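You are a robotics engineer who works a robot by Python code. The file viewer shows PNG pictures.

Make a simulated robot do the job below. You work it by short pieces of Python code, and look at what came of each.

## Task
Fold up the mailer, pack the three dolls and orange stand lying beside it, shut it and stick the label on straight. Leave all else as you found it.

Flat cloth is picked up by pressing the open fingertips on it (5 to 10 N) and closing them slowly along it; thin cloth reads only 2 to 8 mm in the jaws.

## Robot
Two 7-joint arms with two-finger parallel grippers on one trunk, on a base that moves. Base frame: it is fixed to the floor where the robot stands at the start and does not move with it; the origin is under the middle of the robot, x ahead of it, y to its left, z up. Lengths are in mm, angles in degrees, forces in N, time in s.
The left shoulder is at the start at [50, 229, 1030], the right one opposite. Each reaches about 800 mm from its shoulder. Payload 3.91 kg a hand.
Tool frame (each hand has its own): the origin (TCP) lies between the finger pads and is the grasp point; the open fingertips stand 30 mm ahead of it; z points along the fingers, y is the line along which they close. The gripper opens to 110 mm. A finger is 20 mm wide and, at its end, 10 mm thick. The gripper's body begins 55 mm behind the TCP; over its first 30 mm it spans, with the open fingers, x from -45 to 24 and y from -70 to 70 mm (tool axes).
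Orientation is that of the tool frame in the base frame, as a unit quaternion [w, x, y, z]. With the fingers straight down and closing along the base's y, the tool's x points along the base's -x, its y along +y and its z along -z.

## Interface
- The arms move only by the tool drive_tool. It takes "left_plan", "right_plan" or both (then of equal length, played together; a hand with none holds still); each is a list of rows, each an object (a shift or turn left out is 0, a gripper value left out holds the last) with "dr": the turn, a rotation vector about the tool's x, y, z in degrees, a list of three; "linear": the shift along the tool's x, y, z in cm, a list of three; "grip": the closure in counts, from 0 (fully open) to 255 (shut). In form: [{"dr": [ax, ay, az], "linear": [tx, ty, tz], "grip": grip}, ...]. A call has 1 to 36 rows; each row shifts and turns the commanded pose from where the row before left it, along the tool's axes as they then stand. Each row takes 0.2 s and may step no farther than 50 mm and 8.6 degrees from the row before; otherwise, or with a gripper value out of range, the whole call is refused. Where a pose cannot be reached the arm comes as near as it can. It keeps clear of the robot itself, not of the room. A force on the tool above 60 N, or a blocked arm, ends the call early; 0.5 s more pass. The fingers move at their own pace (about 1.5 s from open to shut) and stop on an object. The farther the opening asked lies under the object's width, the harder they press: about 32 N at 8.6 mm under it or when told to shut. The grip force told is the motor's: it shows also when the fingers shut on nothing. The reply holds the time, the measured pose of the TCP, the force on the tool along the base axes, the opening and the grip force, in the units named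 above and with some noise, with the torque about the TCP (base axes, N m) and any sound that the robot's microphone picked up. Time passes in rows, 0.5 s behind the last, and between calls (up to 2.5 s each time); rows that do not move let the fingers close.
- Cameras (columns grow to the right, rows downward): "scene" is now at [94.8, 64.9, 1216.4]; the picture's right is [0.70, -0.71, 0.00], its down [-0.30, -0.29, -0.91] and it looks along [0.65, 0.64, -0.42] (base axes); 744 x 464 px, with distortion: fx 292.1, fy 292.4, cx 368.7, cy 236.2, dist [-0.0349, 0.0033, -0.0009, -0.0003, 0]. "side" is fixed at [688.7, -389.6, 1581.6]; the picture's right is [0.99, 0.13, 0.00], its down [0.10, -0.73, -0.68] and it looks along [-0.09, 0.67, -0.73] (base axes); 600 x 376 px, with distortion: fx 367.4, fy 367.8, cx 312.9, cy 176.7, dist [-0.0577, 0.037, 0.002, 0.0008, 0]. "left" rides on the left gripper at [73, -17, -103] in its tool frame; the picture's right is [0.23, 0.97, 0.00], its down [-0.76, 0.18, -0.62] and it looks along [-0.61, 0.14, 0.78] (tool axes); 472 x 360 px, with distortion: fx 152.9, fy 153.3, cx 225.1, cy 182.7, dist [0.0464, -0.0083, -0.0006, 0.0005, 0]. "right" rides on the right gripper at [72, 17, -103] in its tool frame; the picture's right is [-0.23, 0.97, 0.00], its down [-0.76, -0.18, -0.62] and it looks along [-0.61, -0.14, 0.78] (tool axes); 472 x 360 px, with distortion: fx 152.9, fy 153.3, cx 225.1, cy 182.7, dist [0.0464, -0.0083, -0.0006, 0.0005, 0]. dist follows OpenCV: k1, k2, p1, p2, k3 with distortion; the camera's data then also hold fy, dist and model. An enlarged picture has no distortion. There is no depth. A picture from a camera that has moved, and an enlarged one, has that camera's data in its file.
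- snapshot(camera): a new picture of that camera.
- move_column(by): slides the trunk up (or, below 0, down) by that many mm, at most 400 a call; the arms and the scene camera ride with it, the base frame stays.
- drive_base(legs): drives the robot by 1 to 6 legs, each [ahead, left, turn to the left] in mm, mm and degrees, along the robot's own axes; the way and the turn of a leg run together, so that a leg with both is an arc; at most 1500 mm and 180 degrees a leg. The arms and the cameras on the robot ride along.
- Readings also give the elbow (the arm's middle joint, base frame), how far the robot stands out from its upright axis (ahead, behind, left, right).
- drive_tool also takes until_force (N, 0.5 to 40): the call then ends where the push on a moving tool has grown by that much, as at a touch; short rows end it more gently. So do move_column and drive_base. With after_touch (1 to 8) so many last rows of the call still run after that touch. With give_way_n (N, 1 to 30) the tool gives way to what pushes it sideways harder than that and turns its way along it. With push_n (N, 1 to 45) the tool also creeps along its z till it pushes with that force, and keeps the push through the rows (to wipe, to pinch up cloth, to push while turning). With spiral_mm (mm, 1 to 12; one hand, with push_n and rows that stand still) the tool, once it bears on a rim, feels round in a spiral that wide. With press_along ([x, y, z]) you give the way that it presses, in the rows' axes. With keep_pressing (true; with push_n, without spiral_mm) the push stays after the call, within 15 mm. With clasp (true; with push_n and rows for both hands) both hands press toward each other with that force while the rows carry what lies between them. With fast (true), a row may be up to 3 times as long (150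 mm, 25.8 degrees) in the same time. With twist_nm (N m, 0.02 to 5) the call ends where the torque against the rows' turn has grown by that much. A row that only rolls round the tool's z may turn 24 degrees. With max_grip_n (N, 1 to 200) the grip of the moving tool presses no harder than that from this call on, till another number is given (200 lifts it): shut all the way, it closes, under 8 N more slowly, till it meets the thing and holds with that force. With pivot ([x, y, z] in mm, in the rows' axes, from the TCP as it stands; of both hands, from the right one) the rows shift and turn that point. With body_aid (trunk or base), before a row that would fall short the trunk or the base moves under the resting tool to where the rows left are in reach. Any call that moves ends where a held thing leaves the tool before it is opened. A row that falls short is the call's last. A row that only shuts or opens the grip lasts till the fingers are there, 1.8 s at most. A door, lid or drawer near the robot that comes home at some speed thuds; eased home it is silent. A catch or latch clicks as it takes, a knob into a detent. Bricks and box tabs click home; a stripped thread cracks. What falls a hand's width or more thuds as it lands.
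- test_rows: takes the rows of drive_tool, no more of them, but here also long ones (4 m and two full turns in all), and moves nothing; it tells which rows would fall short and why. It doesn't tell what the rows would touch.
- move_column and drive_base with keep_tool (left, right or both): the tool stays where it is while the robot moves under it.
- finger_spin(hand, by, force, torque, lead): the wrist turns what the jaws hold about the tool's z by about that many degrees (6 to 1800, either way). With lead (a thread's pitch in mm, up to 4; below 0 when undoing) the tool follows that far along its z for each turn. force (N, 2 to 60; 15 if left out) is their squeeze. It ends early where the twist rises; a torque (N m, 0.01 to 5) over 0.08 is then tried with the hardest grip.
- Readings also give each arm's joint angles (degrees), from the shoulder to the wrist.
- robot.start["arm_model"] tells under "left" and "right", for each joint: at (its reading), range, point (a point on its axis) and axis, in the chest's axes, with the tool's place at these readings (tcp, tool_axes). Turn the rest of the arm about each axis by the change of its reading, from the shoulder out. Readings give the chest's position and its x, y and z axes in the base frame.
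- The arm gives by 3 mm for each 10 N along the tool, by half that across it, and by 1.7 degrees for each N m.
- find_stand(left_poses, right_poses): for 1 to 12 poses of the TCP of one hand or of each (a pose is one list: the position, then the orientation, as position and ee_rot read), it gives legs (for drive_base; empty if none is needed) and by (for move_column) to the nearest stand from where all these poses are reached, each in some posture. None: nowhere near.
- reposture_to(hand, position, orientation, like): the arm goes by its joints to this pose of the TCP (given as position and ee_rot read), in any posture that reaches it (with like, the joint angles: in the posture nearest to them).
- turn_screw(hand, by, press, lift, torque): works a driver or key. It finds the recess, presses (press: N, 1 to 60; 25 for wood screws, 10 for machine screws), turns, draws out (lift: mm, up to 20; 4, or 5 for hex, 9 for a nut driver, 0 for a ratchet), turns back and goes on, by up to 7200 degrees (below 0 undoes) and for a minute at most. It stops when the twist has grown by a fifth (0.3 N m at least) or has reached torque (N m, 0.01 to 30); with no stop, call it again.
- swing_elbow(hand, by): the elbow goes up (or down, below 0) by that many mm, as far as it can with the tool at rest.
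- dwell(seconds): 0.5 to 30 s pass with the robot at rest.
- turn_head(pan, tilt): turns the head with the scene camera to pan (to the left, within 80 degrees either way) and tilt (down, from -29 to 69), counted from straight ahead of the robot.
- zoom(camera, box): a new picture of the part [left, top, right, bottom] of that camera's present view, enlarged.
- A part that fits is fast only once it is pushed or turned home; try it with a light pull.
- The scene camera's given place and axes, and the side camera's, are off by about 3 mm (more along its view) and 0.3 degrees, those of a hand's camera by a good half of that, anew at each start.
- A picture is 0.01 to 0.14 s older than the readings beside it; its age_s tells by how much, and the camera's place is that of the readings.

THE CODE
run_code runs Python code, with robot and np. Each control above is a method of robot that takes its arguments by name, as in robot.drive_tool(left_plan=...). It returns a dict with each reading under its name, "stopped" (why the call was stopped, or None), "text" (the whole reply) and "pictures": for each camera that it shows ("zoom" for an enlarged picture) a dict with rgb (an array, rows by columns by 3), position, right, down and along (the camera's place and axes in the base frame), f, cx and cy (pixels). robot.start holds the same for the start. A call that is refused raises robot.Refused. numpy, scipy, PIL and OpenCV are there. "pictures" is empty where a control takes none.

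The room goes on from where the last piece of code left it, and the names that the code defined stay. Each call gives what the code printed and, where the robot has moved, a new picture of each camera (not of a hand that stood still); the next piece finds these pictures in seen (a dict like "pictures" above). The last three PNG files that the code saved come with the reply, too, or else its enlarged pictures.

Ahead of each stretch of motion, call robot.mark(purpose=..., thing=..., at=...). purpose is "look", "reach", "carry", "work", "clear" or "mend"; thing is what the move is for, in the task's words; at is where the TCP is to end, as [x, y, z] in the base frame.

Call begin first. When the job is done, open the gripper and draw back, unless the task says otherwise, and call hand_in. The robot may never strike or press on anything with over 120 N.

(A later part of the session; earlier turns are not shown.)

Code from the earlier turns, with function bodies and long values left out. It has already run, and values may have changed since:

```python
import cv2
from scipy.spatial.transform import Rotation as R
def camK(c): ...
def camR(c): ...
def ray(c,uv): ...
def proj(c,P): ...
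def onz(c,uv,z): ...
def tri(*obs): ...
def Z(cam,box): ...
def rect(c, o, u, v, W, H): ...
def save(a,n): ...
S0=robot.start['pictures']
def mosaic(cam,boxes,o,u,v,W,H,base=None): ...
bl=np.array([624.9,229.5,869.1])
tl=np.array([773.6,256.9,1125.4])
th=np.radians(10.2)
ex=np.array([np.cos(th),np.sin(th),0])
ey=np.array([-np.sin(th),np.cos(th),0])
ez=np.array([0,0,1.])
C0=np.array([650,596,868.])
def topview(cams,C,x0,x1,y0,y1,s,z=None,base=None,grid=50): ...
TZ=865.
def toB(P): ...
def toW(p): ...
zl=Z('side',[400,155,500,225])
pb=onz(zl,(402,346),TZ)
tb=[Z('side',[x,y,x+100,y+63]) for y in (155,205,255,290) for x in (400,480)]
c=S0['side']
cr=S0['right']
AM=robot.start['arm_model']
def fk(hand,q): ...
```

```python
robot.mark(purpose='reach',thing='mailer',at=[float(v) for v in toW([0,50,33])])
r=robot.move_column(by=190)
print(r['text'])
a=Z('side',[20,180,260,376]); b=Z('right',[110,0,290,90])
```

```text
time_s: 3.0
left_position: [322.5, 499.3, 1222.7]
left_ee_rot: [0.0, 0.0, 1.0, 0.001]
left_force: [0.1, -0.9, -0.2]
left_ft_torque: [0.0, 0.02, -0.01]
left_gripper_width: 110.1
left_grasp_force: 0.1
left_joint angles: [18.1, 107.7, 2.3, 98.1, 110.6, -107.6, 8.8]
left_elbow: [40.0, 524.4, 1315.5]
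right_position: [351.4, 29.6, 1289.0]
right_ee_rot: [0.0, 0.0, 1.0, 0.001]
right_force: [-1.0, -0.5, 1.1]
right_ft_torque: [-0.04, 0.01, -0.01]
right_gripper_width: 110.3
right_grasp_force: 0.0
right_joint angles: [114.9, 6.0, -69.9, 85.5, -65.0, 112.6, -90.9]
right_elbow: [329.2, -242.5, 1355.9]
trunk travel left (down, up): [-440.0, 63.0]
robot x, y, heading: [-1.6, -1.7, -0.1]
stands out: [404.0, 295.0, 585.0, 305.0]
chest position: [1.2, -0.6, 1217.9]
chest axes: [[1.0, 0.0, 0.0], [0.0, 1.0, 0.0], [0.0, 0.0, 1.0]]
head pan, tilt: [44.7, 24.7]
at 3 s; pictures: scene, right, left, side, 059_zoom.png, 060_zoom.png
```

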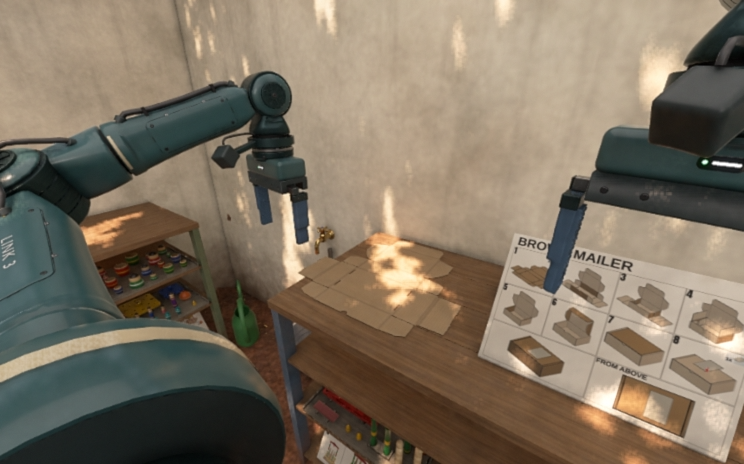

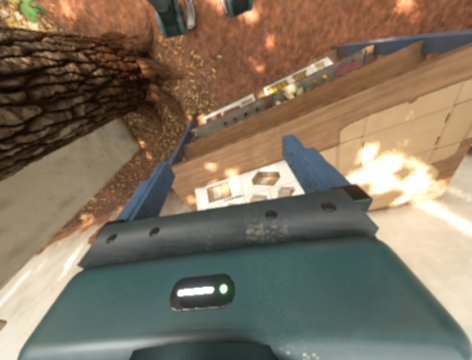

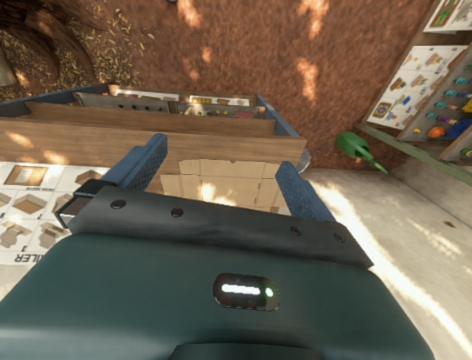

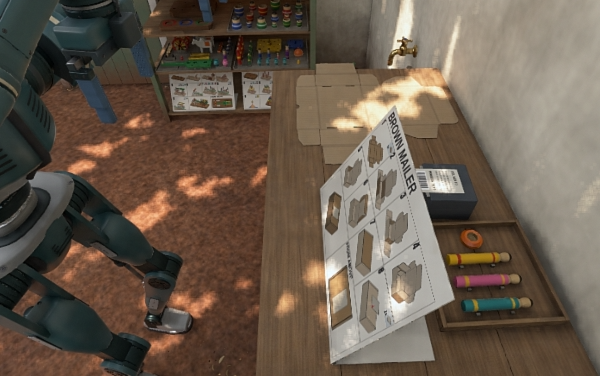

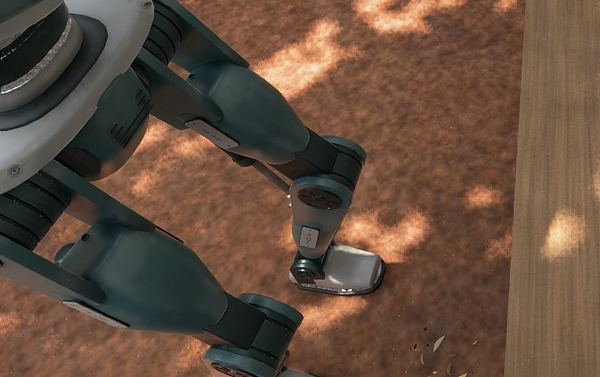

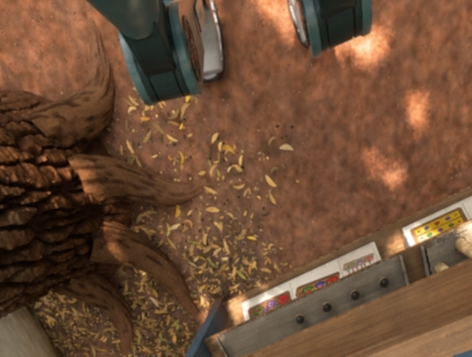

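```python
print('left knee',tri((a,(362,165)),(b,(340,45))))
print('right knee',tri((a,(298,335)),(b,(168,98))))
print('left toe',onz(a,(385,275),20))
c=seen['scene']
a2=Z('scene',[255,280,455,464]); b2=Z('left',[130,70,330,200])
```

```text
left knee (array([178.5, 136.7, 515.5]), array([6.1, 6.1]))
right knee (array([ 177.3, -135.1,  500.3]), array([11.8, 11.8]))
left toe [102.57048805 132.27766294  20.        ]
at 3 s; pictures: 062_zoom.png, 063_zoom.png
```

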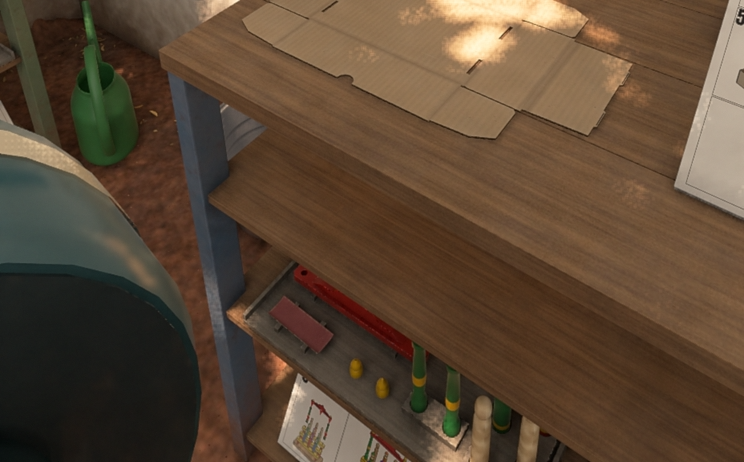

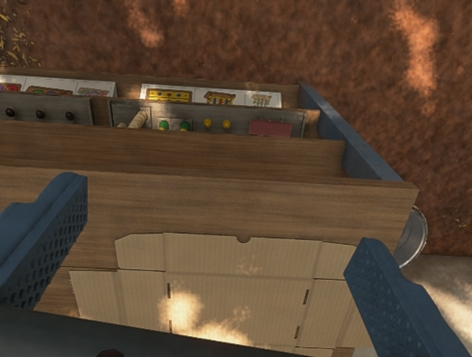

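```python
def leg_to(r,xb,yb,head_b):
    x,y,h=r['robot x, y, heading']; T=toW([xb,yb,0])[:2]; h=np.radians(h); d=T-np.array([x,y])
    d=np.array([[np.cos(h),np.sin(h)],[-np.sin(h),np.cos(h)]])@d
    t=np.radians(head_b)+th-h
    V=np.eye(2) if abs(t)<1e-4 else np.array([[np.sin(t)/t,-(1-np.cos(t))/t],[(1-np.cos(t))/t,np.sin(t)/t]])
    a=np.linalg.solve(V,d); return [round(float(a[0]),1),round(float(a[1]),1),round(float(np.degrees(t)),1)]
lg=leg_to(r,-474,0,0); print(lg)
r=robot.drive_base(legs=[lg])
robot.mark(purpose='look',thing='mailer')
r=robot.turn_head(pan=0,tilt=50)
print(r['text'])
x,y,h=r['robot x, y, heading']; print(toB([x,y,TZ]),h-10.2)
```

```text
[229.9, 496.1, 10.3]
time_s: 12.8
left_position: [406.0, 959.5, 1223.1]
left_ee_rot: [0.0, -0.073, 0.997, 0.0]
left_force: [-1.0, -0.5, -0.6]
left_ft_torque: [-0.01, -0.01, -0.01]
left_gripper_width: 110.1
left_grasp_force: 0.0
left_joint angles: [18.0, 107.8, 2.4, 98.0, 110.6, -107.6, 8.8]
left_elbow: [119.0, 943.4, 1317.0]
right_position: [500.1, 501.5, 1288.6]
right_ee_rot: [0.001, -0.072, 0.997, 0.0]
right_force: [-0.4, 0.1, -0.7]
right_ft_torque: [0.03, -0.04, -0.04]
right_gripper_width: 110.3
right_grasp_force: 0.1
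right_joint angles: [115.0, 5.9, -69.9, 85.4, -65.0, 112.6, -90.9]
right_elbow: [519.7, 229.2, 1356.0]
trunk travel left (down, up): [-438.0, 65.0]
robot x, y, heading: [156.2, 419.9, 8.3]
stands out: [403.0, 295.0, 585.0, 305.0]
chest position: [157.5, 418.5, 1218.1]
chest axes: [[0.9895, 0.1449, 0.0], [-0.1449, 0.9895, 0.0], [0.0, 0.0, 1.0]]
head pan, tilt: [-0.1, 49.9]
stops so far: 1
[-517.18041399  -85.87240179    0.        ] -1.8999999999999986
at 13 s; pictures: scene, right, left, side
```

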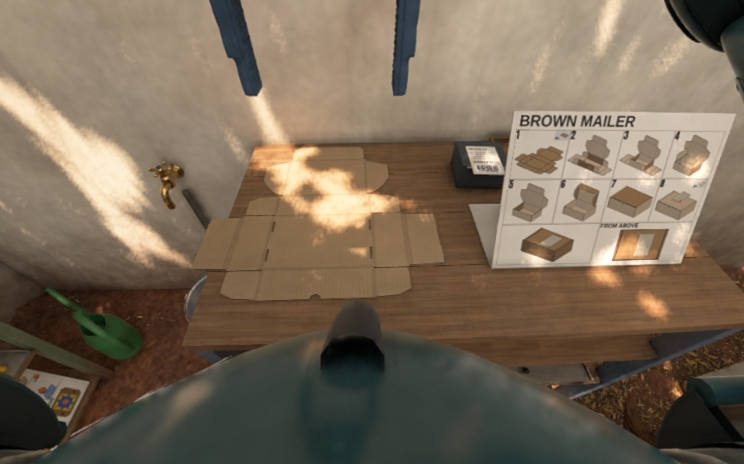

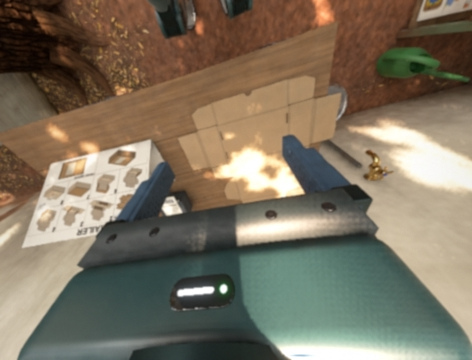

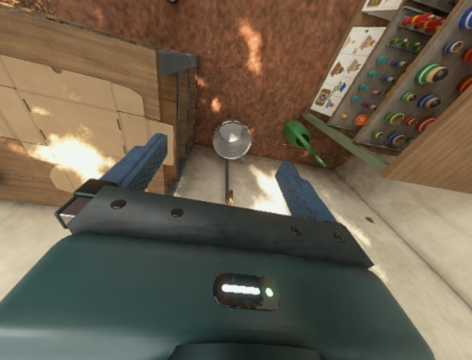

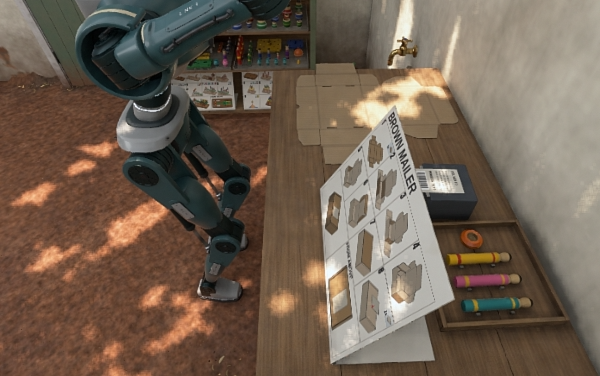

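```python
S1=dict(seen)
cb=[Z('scene',[x,y,x+124,y+77]) for y in (140,195,240) for x in (180,260,340)]
im=topview(cb,C0,-240,400,-300,300,0.5,base=S1['scene'])
save(im,'top_scene.png')
rb=[Z('right',[x,y,x+100,y+76]) for y in (60,130) for x in (170,250)]
save(topview(rb,C0,-240,400,-300,300,0.6,base=S1['right']),'top_right.png')
zl2=Z('scene',[430,125,530,215])
save(zl2['rgb'],'lab.png')
```

```text
at 13 s; pictures: top_scene.png, top_right.png, lab.png
```

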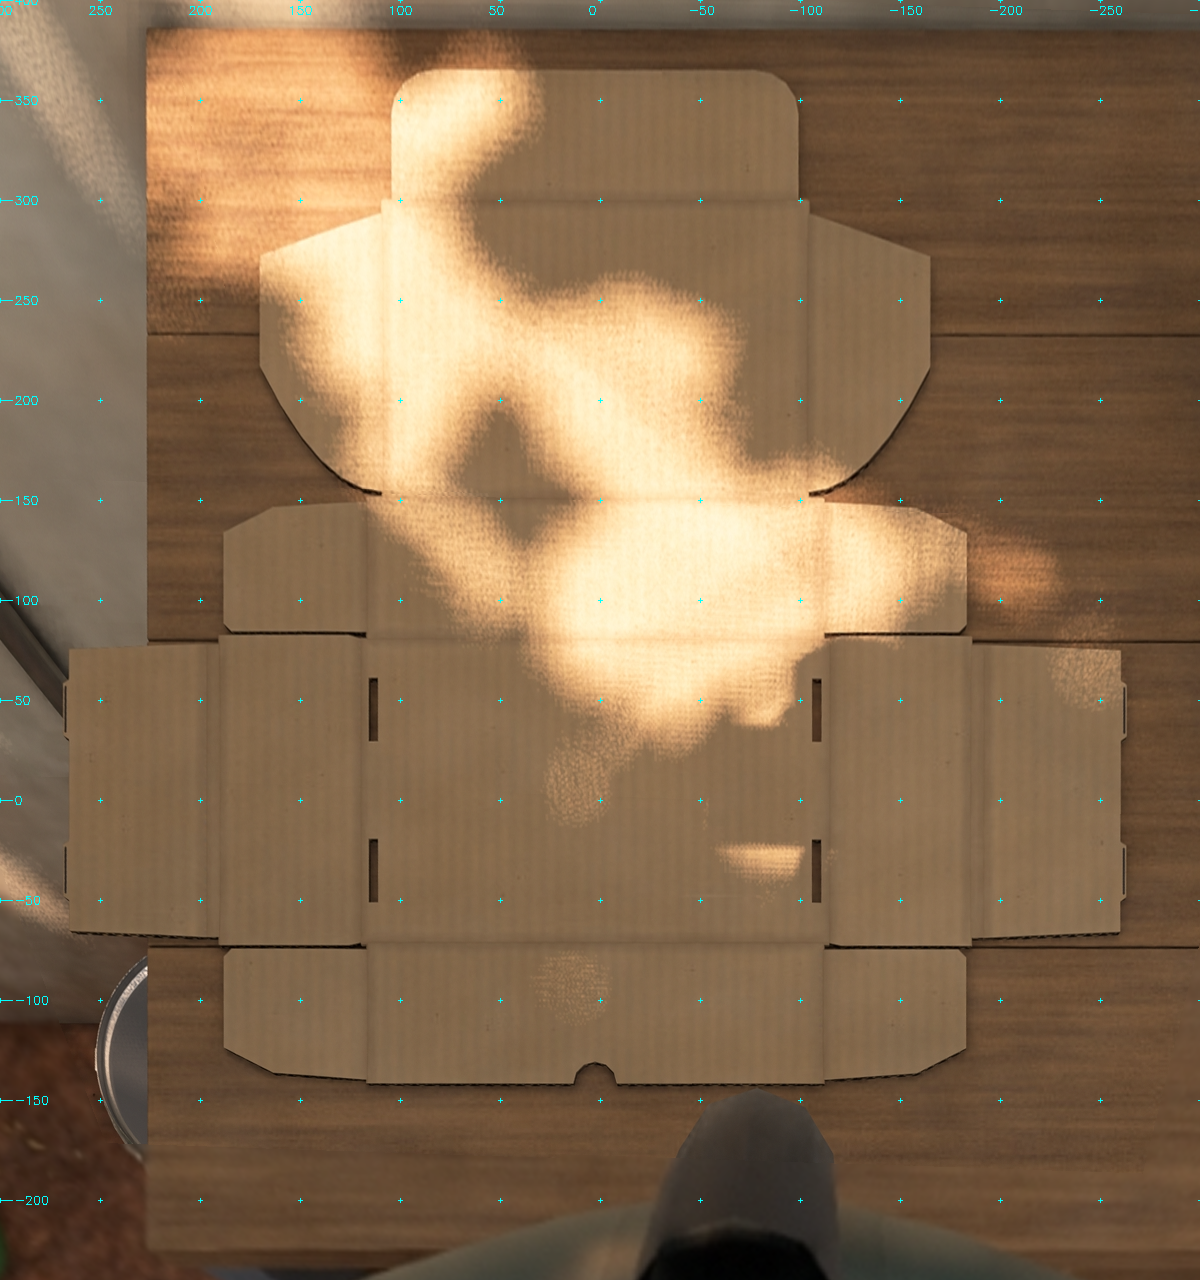

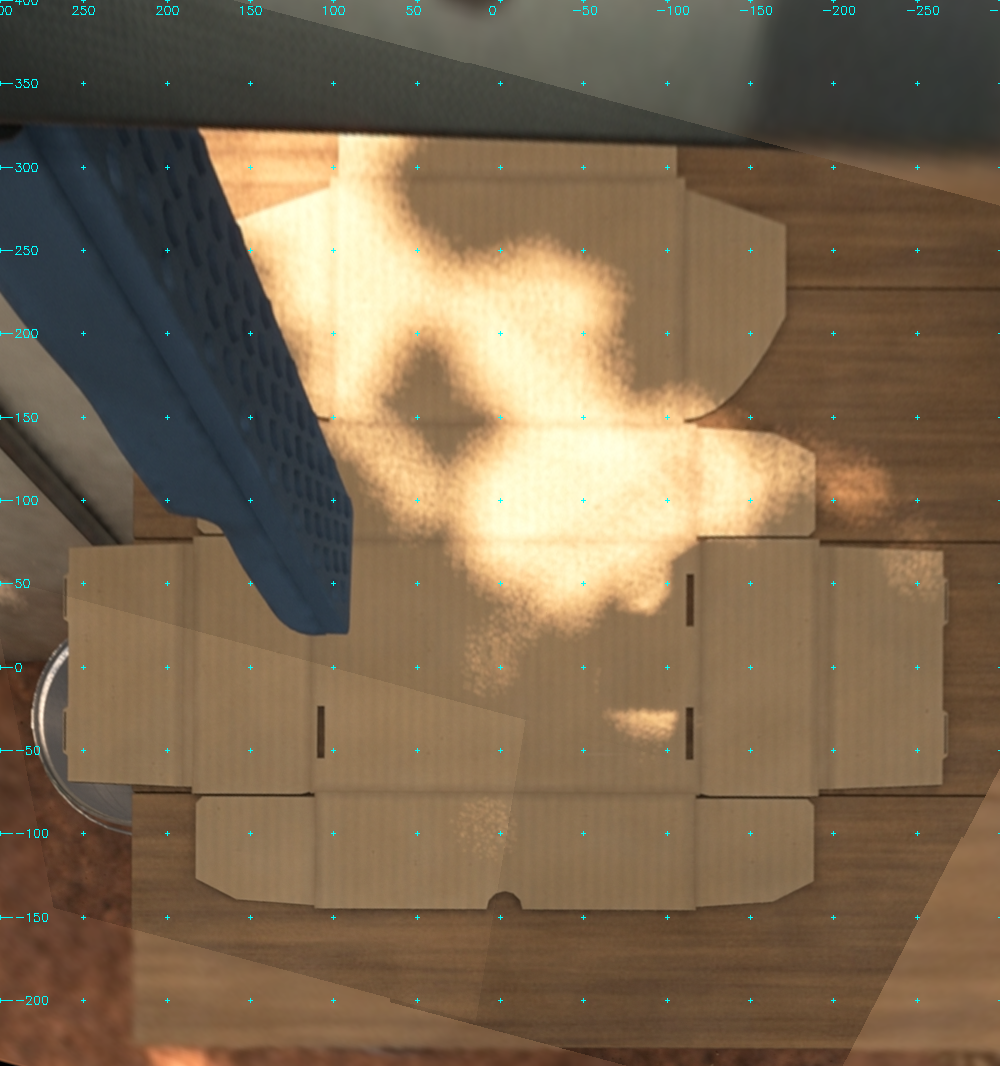

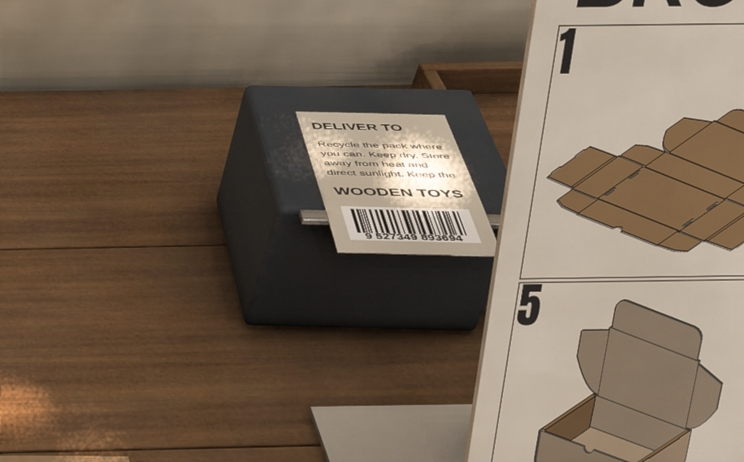

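```python
from scipy.spatial.transform import Slerp
RT=np.array([ex,ey,ez]).T     # table frame -> world
D0=np.diag([-1.,1,-1])
def rot(ax,a): 
    v={'x':[1,0,0],'y':[0,1,0],'z':[0,0,1]}[ax] if isinstance(ax,str) else ax
    v=np.array(v,float); return R.from_rotvec(v/np.linalg.norm(v)*np.radians(a)).as_matrix()
def ori(yaw=0,pitch=0,roll=0,spin=0): return rot('z',yaw)@rot('y',-pitch)@rot('x',roll)@D0@rot('z',spin)
def frame(f,y):
    f=np.array(f,float);f/=np.linalg.norm(f); y=np.array(y,float); y=y-f*(y@f); y/=np.linalg.norm(y)
    return np.array([np.cross(y,f),y,f]).T
def meas(r,h):
    q=r[h+'_ee_rot']; return toB(r[h+'_position']), RT.T@R.from_quat([q[1],q[2],q[3],q[0]]).as_matrix()
def g2w(g): return 110*(1-g/255)
def w2g(w): return int(np.clip(round(255*(1-w/110)),0,255))
CMD={h:[*meas(r,h),110.] for h in('left','right')}
LAST=r; LOG=[]
def rows_of(h,poses,start=None):
    p,Rm,w=start or CMD[h]; out=[]
    for q,Q,ww in poses:
        lin=Rm.T@(np.array(q)-p)/10; dr=np.degrees(R.from_matrix(Rm.T@Q).as_rotvec())
        row={'dr':[round(float(v),4) for v in dr],'linear':[round(float(v),4) for v in lin]}
        if ww is not None: row['grip']=w2g(ww)
        out.append(row); p=np.array(q,float); Rm=Q
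    return out
def dense(start,wps,blend=25):
    P=[np.array(start[0],float)]+[np.array(w[0],float) for w in wps]
    Q=[start[1]]; G=[start[2]]
    for w in wps:
        Q.append(Q[-1] if w[1] is None else w[1]); G.append(G[-1] if (len(w)<3 or w[2] is None) else w[2])
    sl=Slerp(np.arange(len(P)),R.from_matrix(np.array(Q))); P=np.array(P); n=len(P)-1
    t=np.linspace(0,n,n*60+1); pos=np.array([np.interp(t,np.arange(n+1),P[:,k]) for k in range(3)]).T
    for i in range(1,n):
        a=np.linalg.norm(P[i]-P[i-1]); b=np.linalg.norm(P[i+1]-P[i])
        if a<1 or b<1 or blend<=0: continue
        fa=min(.5,blend/a); fb=min(.5,blend/b); A=P[i]+(P[i-1]-P[i])*fa; B=P[i]+(P[i+1]-P[i])*fb
        m=(t>=i-fa)&(t<=i+fb); s=np.where(t[m]<i,.5*(t[m]-(i-fa))/fa,.5+.5*(t[m]-i)/fb)[:,None]
        pos[m]=(1-s)**2*A+2*s*(1-s)*P[i]+s*s*B
    return pos,sl(t),np.interp(t,np.arange(n+1),G)
def path(h,wps,v=42,w=7.5,blend=25,n=None,start=None,ease=True,gv=14):
    pos,rs,g=dense(start or CMD[h],wps,blend)
    c=np.maximum.reduce([np.linalg.norm(np.diff(pos,axis=0),axis=1)/v,np.degrees((rs[:-1].inv()*rs[1:]).magnitude())/w,np.abs(np.diff(g))/gv])+1e-9
    s=np.r_[0,np.cumsum(c)]; S=s[-1]
    N=max(n or 0,int(np.ceil(S+(1.0 if ease and S>1.5 else 0))),1)
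    wt=np.ones(N)
    if ease and N>=3: wt[0]=wt[-1]=.5
    ss=np.cumsum(wt)/wt.sum()*S; idx=np.interp(ss,s,np.arange(len(s)))
    sl=Slerp(np.arange(len(s)),rs); Rs=sl(np.clip(idx,0,len(s)-1)).as_matrix()
    return [(np.array([np.interp(i,np.arange(len(s)),pos[:,k]) for k in range(3)]),Rs[j],float(np.interp(i,np.arange(len(s)),g))) for j,i in enumerate(idx)]
def show(r,hands=('left','right')):
    print('t',r['time_s'],'stopped:',r['stopped'])
    for h in hands:
        p,Q=meas(r,h); e=np.degrees(R.from_matrix(CMD[h][1].T@Q).as_rotvec())
        print(f" {h}: p",p.round(1),'-cmd',(p-CMD[h][0]).round(1),'rot err',e.round(1),'F',(RT.T@np.array(r[h+'_force'])).round(1),'T',(RT.T@np.array(r[h+'_ft_torque'])).round(2),'w',r[h+'_gripper_width'],'gf',r[h+'_grasp_force'],'q',np.round(r[h+'_joint angles']).astype(int).tolist(),'elb',toB(r[h+'_elbow']).round())
    known=('time_s','left_','right_','trunk travel','robot x','stands out','chest','head pan')
    for l in r['text'].split('\n'):
        if not l.startswith(known) or 'mean' in l: print('  |',l)
def go(left=None,right=None,quiet=False,resync=(),**kw):
    global LAST
    pl={h:list(p) for h,p in(('left',left),('right',right)) if p}
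    N=max(len(p) for p in pl.values())
    for h in pl: pl[h]+= [pl[h][-1]]*(N-len(pl[h]))
    for k in range(0,N,36):
        args={h+'_plan':rows_of(h,p[k:k+36]) for h,p in pl.items()}
        r=robot.drive_tool(**args,**kw); LAST=r; LOG.append(r)
        for h,p in pl.items():
            e=p[k:k+36][-1]; CMD[h]=[np.array(e[0],float),e[1],CMD[h][2] if e[2] is None else e[2]]
        if not quiet or r['stopped']: show(r)
        if r['stopped'] or 'push_n' in kw or resync:
            for h in pl:
                if r['stopped'] or 'push_n' in kw or h in resync: CMD[h][0]=meas(r,h)[0]
                if r['stopped']: CMD[h][1]=meas(r,h)[1]
        if r['stopped']: break
    return r
def test(left=None,right=None,step=1):
    pl={h:list(p) for h,p in(('left',left),('right',right)) if p}
    N=max(len(p) for p in pl.values())
    for h in pl: pl[h]+= [pl[h][-1]]*(N-len(pl[h]))
    step=max(step,int(np.ceil(N/36))); idx=list(range(N-1,-1,-step))[::-1]
    t=robot.test_rows(**{h+'_plan':rows_of(h,[p[i] for i in idx]) for h,p in pl.items()})
    print('test',N,'rows, step',step,':',t['text']); return t
def mark(purpose,thing,p=None):
    if p is None: robot.mark(purpose=purpose,thing=thing)
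    else: robot.mark(purpose=purpose,thing=thing,at=[round(float(v),1) for v in toW(p)])
show(r)
# right hand: hold-down on the base
Rh=ori(pitch=33)
tip0=np.array([-19,-46,3.])
pR=tip0-30*Rh[:,2]+np.array([0,0,5.4])
wr=path('right',[(pR+[-15,0,70],Rh,100),(pR+[0,0,10],Rh,100)])
drag=np.array([-130,95,0.])
test(right=wr+path('right',[(pR,Rh),(pR+drag,Rh)],start=wr[-1]))
# left hand under the left dust flap
def flap_pose(c,thd,a,e,u=165,yb=150,n=0,w=60):
    # back crease at x=75.3; lower pad's tip at (u,yb,n) in the lid frame
    Rl=rot('y',-thd); a=np.radians(a); e=np.radians(e)
    f=np.array([np.sin(a)*np.cos(e),-np.cos(a)*np.cos(e),-np.sin(e)])
    F=frame(f,[0,0,-1]); tip=np.array([u,yb,n])
    tcp=tip-30*f-F[:,1]*w/2
    return c+np.array([75.3,0,1.5])+Rl@tcp, Rl@F, w
c=drag+[1,-1,0]
for sgn in (1,-1):
    fp=[flap_pose(c,t,35-75*min(t,90)/90,35-30*min(t,90)/90,n=-15*(1-min(t,90)/90)) for t in (0,30,60,90,120)]
    if sgn<0: fp=[(p,Q@rot('z',180),w) for p,Q,w in fp]
    print(sgn,[q[1][:,0].round(2) for q in fp])
    test(left=path('left',[(fp[0][0]+[-30,60,10],fp[0][1],60)]+fp))
```

```text
t 12.8 stopped: None
 left: p [-175.8  401.   358.1] -cmd [0. 0. 0.] rot err [0. 0. 0.] F [-1.1 -0.3 -0.6] T [-0.01 -0.01 -0.01] w 110.1 gf 0.0 q [18, 108, 2, 98, 111, -108, 9] elb [-461.  436.  452.]
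 right: p [-164.3  -66.5  423.6] -cmd [0. 0. 0.] rot err [0. 0. 0.] F [-0.4  0.2 -0.7] T [ 0.02 -0.04 -0.04] w 110.3 gf 0.1 q [115, 6, -70, 85, -65, 113, -91] elb [-193. -338.  491.]
  | stops so far: 1
test 16 rows, step 1 : every row is in reach
1 [array([-0.82, -0.57,  0.  ]), array([-0.85, -0.17, -0.49]), array([-0.48,  0.26, -0.84]), array([-0.  ,  0.64, -0.77]), array([ 0.38,  0.64, -0.66])]
test 33 rows, step 1 : left hand would fall short: row 9, 10, 11, 12, 13, 15, 17 (row 9: joint 1, 5 at its end (1 is at the shoulder); short by 29.0 mm and 4.0 degrees; another posture of the arm reaches the last pose; with body_aid the robot looks for a place from which the rows are in reach)
-1 [array([ 0.82,  0.57, -0.  ]), array([0.85, 0.17, 0.49]), array([ 0.48, -0.26,  0.84]), array([ 0.  , -0.64,  0.77]), array([-0.38, -0.64,  0.66])]
test 42 rows, step 2 : left hand would fall short: row 12, 13, 14, 15, 16, 17, 18, 19, 20, 21 (row 12: joint 7 at its end (1 is at the shoulder); short by 23.0 mm and 13.0 degrees; another posture of the arm reaches the last pose; with body_aid the robot looks for a place from which the rows are in reach)
at 13 s; pictures: scene, side
```

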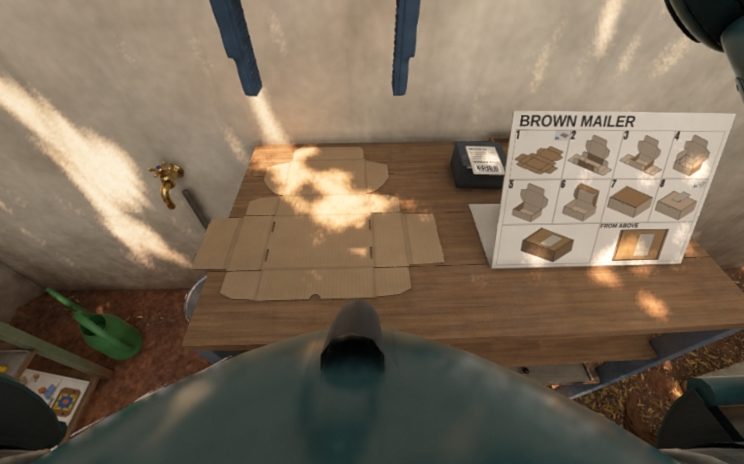

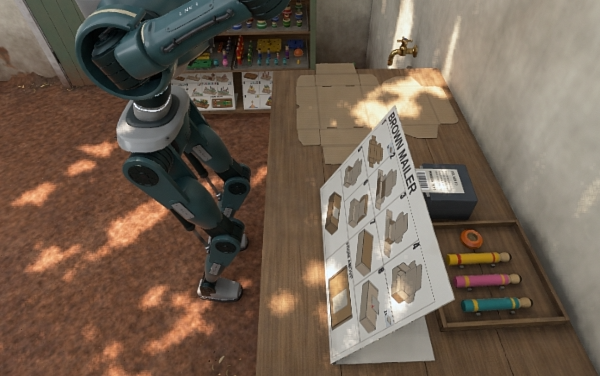

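```python
def chestT(r=None):
    r=r or LAST
    return toB(r['chest position']), RT.T@np.array(r['chest axes']).T
def _ang(ax,a,b):
    a=a-ax*(a@ax); b=b-ax*(b@ax); return np.degrees(np.arctan2(ax@np.cross(a,b),a@b))
def _rv(a,d):
    a=a/np.linalg.norm(a); t=np.radians(d); K=np.array([[0,-a[2],a[1]],[a[2],0,-a[0]],[-a[1],a[0],0]]); return np.eye(3)+np.sin(t)*K+(1-np.cos(t))*K@K
def _three(a1,a2,a3,M):
    # M = R(a1,t1) R(a2,t2) R(a3,t3)
    v=M@a3; A=a1@(a3-a2*(a2@a3)); B=a1@np.cross(a2,a3); Cc=a1@v-(a1@a2)*(a2@a3); rr=np.hypot(A,B)
    if abs(Cc)>rr: return []
    out=[]
    for s in (1,-1):
        t2=np.degrees(np.arctan2(B,A)+s*np.arccos(Cc/rr)); R2=_rv(a2,t2); t1=_ang(a1,R2@a3,v)
        R3=(_rv(a1,t1)@R2).T@M; x=np.cross(a3,a2); out.append((t1,t2,_ang(a3,x,R3@x)))
    return out
ARM={}
for h in AM:
    m=AM[h]; P=np.array(m['point']); A=np.array(m['axis']); A/=np.linalg.norm(A,axis=1)[:,None]
    T=R.from_matrix(np.array(m['tool_axes']).T).as_matrix()
    q4=np.linspace(2,144,285); W=np.array([P[3]+_rv(A[3],q-m['at'][3])@(P[5]-P[3]) for q in q4]); d=np.linalg.norm(W-P[1],axis=1); k=d.argmax()
    ARM[h]=dict(P=P,A=A,T=T,q4=q4[k:][::-1],d=d[k:][::-1],at=np.array(m['at']),rg=np.array(m['range']),wt=T.T@(P[5]-np.array(m['tcp'])))
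def ik_all(h,p,Q,chest=None,sw=np.arange(-180,180,6)):
    a=ARM[h]; cp,cR=chest or chestT(); p=cR.T@(np.array(p)-cp); Q=cR.T@Q
    W=p+Q@a['wt']; S=a['P'][1]; d=np.linalg.norm(W-S); out=[]
    if d>a['d'][-1] or d<a['d'][0]: return out,d
    q4=np.interp(d,a['d'],a['q4']); R4=_rv(a['A'][3],q4-a['at'][3]); W0=a['P'][3]+R4@(a['P'][5]-a['P'][3])
    u0=(W0-S)/np.linalg.norm(W0-S); e0=a['P'][3]-S; e0-=u0*(e0@u0); e0/=np.linalg.norm(e0)
    u=(W-S)/d; dn=np.array([0,0,-1.]); dn=dn-u*(dn@u); dn/=np.linalg.norm(dn)
    for s in sw:
        e=_rv(u,s if h=='left' else -s)@dn
        M=np.array([u,e,np.cross(u,e)]).T@np.array([u0,e0,np.cross(u0,e0)])
        for t in _three(*a['A'][:3],M):
            for t2 in _three(*a['A'][4:],(M@R4).T@Q@a['T'].T):
                q=a['at']+np.r_[t,q4-a['at'][3],t2]; q=(q+180)%360-180
                mg=np.minimum(q-a['rg'][:,0],a['rg'][:,1]-q).min()
                if mg>0: out.append(dict(s=s,q=q,m=mg,E=cp+cR@(S+M@(a['P'][3]-S)),W=cp+cR@W,S=cp+cR@S))
    return out,d
def ik_show(h,p,Q,chest=None,name=''):
    o,d=ik_all(h,p,Q,chest); print(name,'d=%.0f'%d)
    for b in (1,-1):
        oo=[x for x in o if np.sign(x['q'][5])==b and -10<=x['s']<=170]
        if oo:
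            best=max(oo,key=lambda x:x['m']); print('   j6',b,'sw',[int(x['s']) for x in oo][0],'..',[int(x['s']) for x in oo][-1],'n',len(oo),'best',best['s'],best['q'].round().astype(int).tolist(),'m %.0f'%best['m'],'E',best['E'].round())
ik_show('left',*CMD['left'][:2],name='now L'); ik_show('right',*CMD['right'][:2],name='now R')
for sgn in (1,-1):
    fp=[flap_pose(c,t,35-75*min(t,90)/90,35-30*min(t,90)/90,n=-15*(1-min(t,90)/90)) for t in (0,30,60,90,120)]
    for q,t in zip(fp,(0,30,60,90,120)): ik_show('left',q[0],q[1]@rot('z',0 if sgn>0 else 180),name=f'flap {sgn} {t}')
```

```text
now L d=432
   j6 1 sw 84 .. 138 n 4 best 138 [7, 143, -22, 98, -38, 78, 167] m 4 E [-464.  332.  597.]
   j6 -1 sw 84 .. 138 n 10 best 114 [14, 126, -11, 98, 125, -91, 0] m 21 E [-476.  393.  532.]
now R d=476
   j6 1 sw 90 .. 168 n 14 best 132 [142, 7, -104, 85, -39, 91, -108] m 24 E [-279. -344.  594.]
   j6 -1 sw 90 .. 156 n 12 best 132 [142, 7, -104, 85, 141, -91, 72] m 23 E [-279. -344.  594.]
flap 1 0 d=575
   j6 1 sw 12 .. 144 n 16 best 132 [82, 45, -130, 47, 14, 47, 160] m 12 E [-227.  342.  308.]
   j6 -1 sw -6 .. 144 n 22 best 42 [40, 36, -18, 47, 92, -68, 12] m 45 E [-273.  310.  171.]
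flap 1 30 d=579
   j6 1 sw -6 .. 144 n 26 best 108 [71, 54, -98, 45, -1, 71, 128] m 43 E [-263.  371.  285.]
   j6 -1 sw -6 .. 144 n 21 best 60 [46, 46, -34, 45, 130, -79, -35] m 34 E [-281.  350.  210.]
flap 1 60 d=551
   j6 1 sw 18 .. 132 n 20 best 108 [84, 63, -106, 59, -9, 81, 99] m 34 E [-296.  403.  331.]
   j6 -1 sw 18 .. 96 n 14 best 72 [49, 59, -44, 59, 138, -89, -65] m 26 E [-311.  393.  251.]
flap 1 90 d=449
   j6 1 sw 30 .. 168 n 25 best 96 [90, 84, -99, 93, -40, 71, 90] m 44 E [-398.  444.  350.]
   j6 -1 sw 30 .. 168 n 20 best 78 [22, 76, -18, 93, 126, -81, -81] m 34 E [-402.  438.  286.]
flap 1 120 d=360
   j6 1 sw 18 .. 168 n 39 best 54 [-27, 44, 40, 115, -72, 82, 78] m 29 E [-534.  368.  156.]
   j6 -1 sw 18 .. 168 n 32 best 54 [-27, 44, 40, 115, 108, -82, -102] m 29 E [-534.  368.  156.]
flap -1 0 d=575
   j6 1 sw -6 .. 144 n 26 best 42 [40, 36, -18, 47, -88, 68, 12] m 45 E [-273.  310.  171.]
   j6 -1 sw 12 .. 144 n 12 best 138 [84, 44, -138, 47, -158, -48, 157] m 6 E [-221.  336.  315.]
flap -1 30 d=579
   j6 1 sw -6 .. 144 n 26 best 96 [63, 54, -81, 45, -14, 72, -47] m 43 E [-271.  371.  266.]
   j6 -1 sw -6 .. 144 n 21 best 66 [48, 48, -41, 45, 136, -77, 143] m 28 E [-280.  356.  219.]
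flap -1 60 d=551
   j6 1 sw 18 .. 132 n 20 best 108 [84, 63, -106, 59, -9, 81, -81] m 34 E [-296.  403.  331.]
   j6 -1 sw 18 .. 96 n 14 best 72 [49, 59, -44, 59, 138, -89, 115] m 26 E [-311.  393.  251.]
flap -1 90 d=449
   j6 1 sw 30 .. 168 n 25 best 96 [90, 84, -99, 93, -40, 71, -90] m 44 E [-398.  444.  350.]
   j6 -1 sw 30 .. 168 n 20 best 78 [22, 76, -18, 93, 126, -81, 99] m 34 E [-401.  438.  286.]
flap -1 120 d=361
   j6 1 sw 18 .. 168 n 36 best 54 [-27, 44, 40, 115, -72, 82, -102] m 29 E [-534.  368.  156.]
   j6 -1 sw 18 .. 168 n 35 best 54 [-27, 44, 40, 115, 108, -82, 78] m 29 E [-534.  368.  156.]
at 13 s; pictures: none, as the robot has not moved
```

```python
mark('reach','mailer',pR)
go(right=wr)
r=go(right=[(pR+[0,0,10-2*k],Rh,None) for k in range(1,10)],until_force=3)
p,Q=meas(r,'right'); print('lowest tip z',(p+30*Q[:,2]+10*Q[:,0]))
a=Z('right',[90,100,380,300])
```

```text
t 15.6 stopped: None
 left: p [-175.7  400.9  358.1] -cmd [ 0.1 -0.   0. ] rot err [0. 0. 0.] F [-0.  -0.2  0.3] T [0.   0.02 0.02] w 110.1 gf 0.1 q [18, 108, 2, 98, 110, -108, 9] elb [-457.  435.  449.]
 right: p [-35.8 -47.1  42.7] -cmd [-0.5 -1.1 -0.9] rot err [ 0.1 -0.   0.1] F [ 0.3 -0.2 -0.2] T [-0.   -0.01  0.02] w 100.5 gf 0.0 q [88, 1, -116, 91, -128, 68, -76] elb [-163. -313.  335.]
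  | right joints allow a turn about the tool's z of: [280.0, -110.0]
  | stops so far: 1
t 18.1 stopped: stopped in row 9 (right hand): the force on the tool changed by as much as was asked; the commanded pose now lies on the row's line, as far along as the tool got
 left: p [-175.8  401.   358.1] -cmd [0. 0. 0.] rot err [0. 0. 0.] F [0.2 1.2 0.5] T [-0.01 -0.01  0.01] w 110.1 gf 0.1 q [18, 108, 2, 98, 110, -108, 9] elb [-457.  435.  449.]
 right: p [-36.4 -46.2  28.4] -cmd [-1.  -0.2  2.8] rot err [ 0.1 -0.   0.1] F [-0.9  0.6  0.7] T [ 0.02 -0.02  0.06] w 100.5 gf 0.0 q [86, 0, -117, 90, -130, 67, -75] elb [-163. -312.  326.]
  | right joints allow a turn about the tool's z of: [280.0, -110.0]
  | stops so far: 1
  | stopped in row 9 (right hand): the force on the tool changed by as much as was asked; the commanded pose now lies on the row's line, as far along as the tool got
lowest tip z [-28.39464394 -46.20579005  -2.20458394]
at 18 s; pictures: scene, right, side, 087_zoom.png
```

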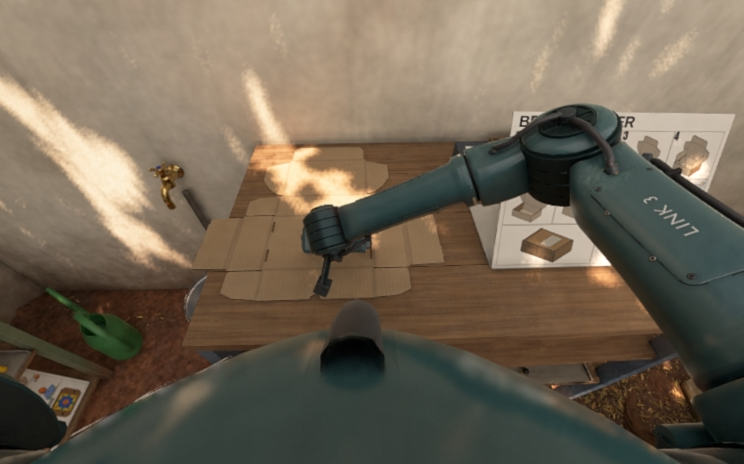

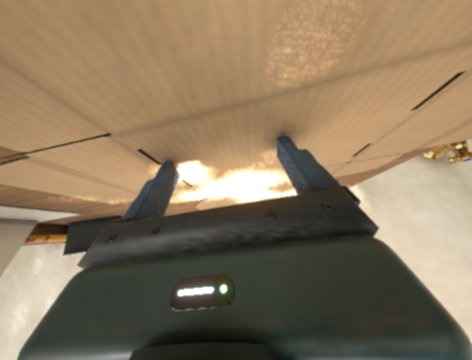

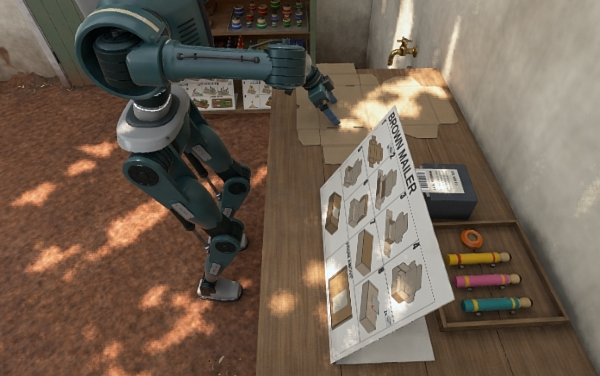

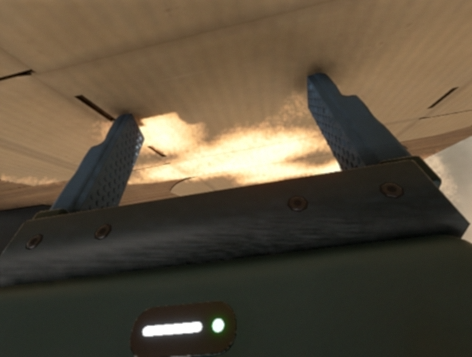

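```python
cr=seen['right']; print(toB(cr['position']))
zs_=[Z('right',[0,90,200,242]),Z('right',[272,40,472,192])]
for z in (0,):
    save(topview(zs_,C0,-120,100,-160,160,0.3,z=TZ+z,base=cr,grid=25),'t.png')
```

```text
[-153.4124651   -29.29599891   77.        ]
at 18 s; pictures: t.png
```

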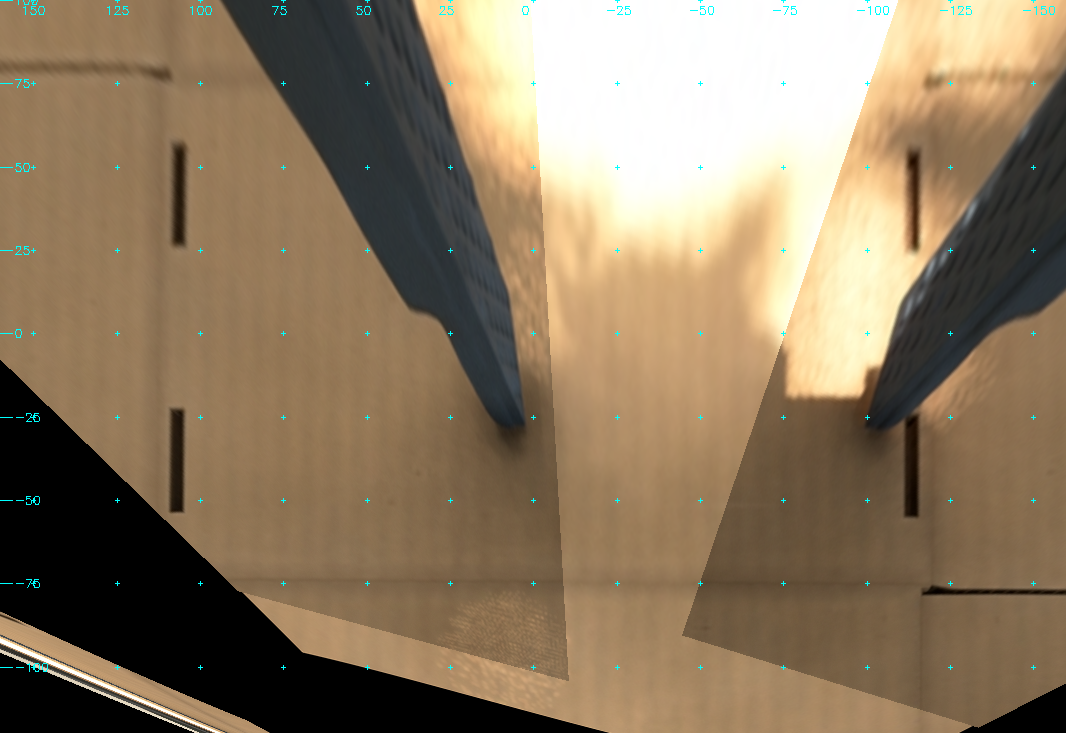

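```python
dz=TZ-861.2; TZ=861.2
for h in CMD: CMD[h][0]=CMD[h][0]+[0,0,dz]
def dirt(h,v): return [round(float(x),4) for x in CMD[h][1].T@np.array(v,float)]
p0=CMD['right'][0].copy(); Rr=CMD['right'][1]
pl=[(p0,Rr,None)]*3+path('right',[(p0+drag,Rr)],v=20)
pl=[(a,b,None) for a,b,_ in pl]
mark('carry','mailer',p0+drag)
r=go(right=pl+[pl[-1]],push_n=10,press_along=dirt('right',[0,0,-1]),keep_pressing=True)
```

```text
t 21.1 stopped: None
 left: p [-175.9  400.7  362.1] -cmd [-0.2 -0.3  0.2] rot err [0. 0. 0.] F [-0.7  0.3  0.7] T [-0.02 -0.03  0.  ] w 110.1 gf 0.1 q [18, 108, 2, 98, 110, -108, 9] elb [-457.  435.  453.]
 right: p [-164.3   48.2   31.6] -cmd [ 2.1 -0.7 -0.6] rot err [ 0.1 -0.5  0.2] F [ 3.2 -2.   9.6] T [-0.02 -0.17 -0.14] w 100.4 gf 0.1 q [82, -18, -116, 92, -130, 83, -60] elb [-184. -215.  311.]
  | right joints allow a turn about the tool's z of: [260.0, -120.0]
  | stops so far: 1
at 21 s; pictures: scene, right, side
```

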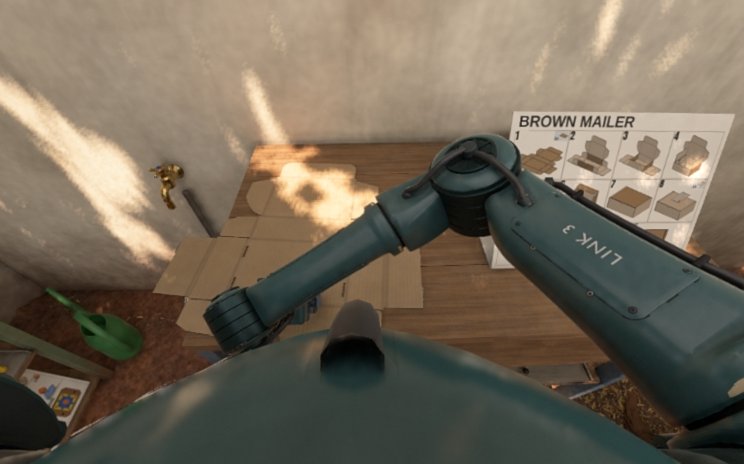

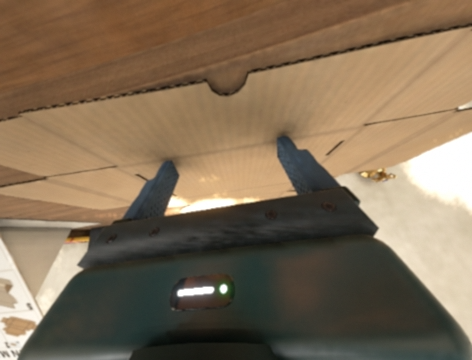

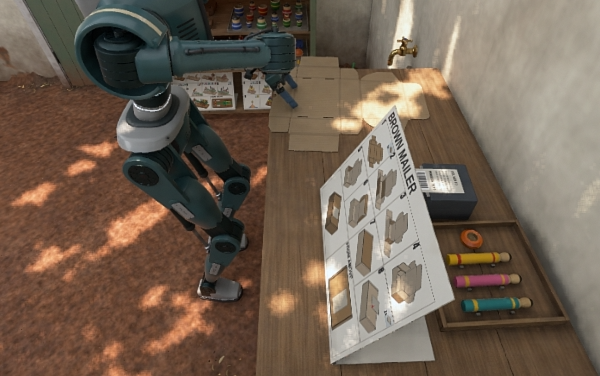

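```python
def tv(cam,boxes,x0,x1,y0,y1,s,z=3,grid=50,name='t.png',extra=None):
    base=robot.snapshot(camera=cam)['pictures'][cam]
    im=topview([Z(cam,b) for b in boxes],C0,x0,x1,y0,y1,s,z=TZ+z,base=base,grid=grid)
    if extra is not None:
        for poly in extra:
            pts=np.array([[(y1-p[1])/s,(x1-p[0])/s] for p in poly]); cv2.polylines(im,[np.round(pts*8).astype(np.int32)],False,(255,0,0),1,cv2.LINE_AA,3)
    save(im,name); return im
tv('scene',[[x,y,x+124,y+77] for y in (150,210,265) for x in (145,240,320)],-260,330,-240,360,0.6,name='a.png')
tv('side',[[x,y,x+100,y+63] for y in (45,100) for x in (260,340)],-260,330,-240,360,0.6,name='b.png')
tv('right',[[0,90,200,242],[272,10,472,162],[130,30,330,182]],-260,0,-120,240,0.35,grid=25,name='c.png');
```

```text
at 21 s; pictures: a.png, b.png, c.png
```

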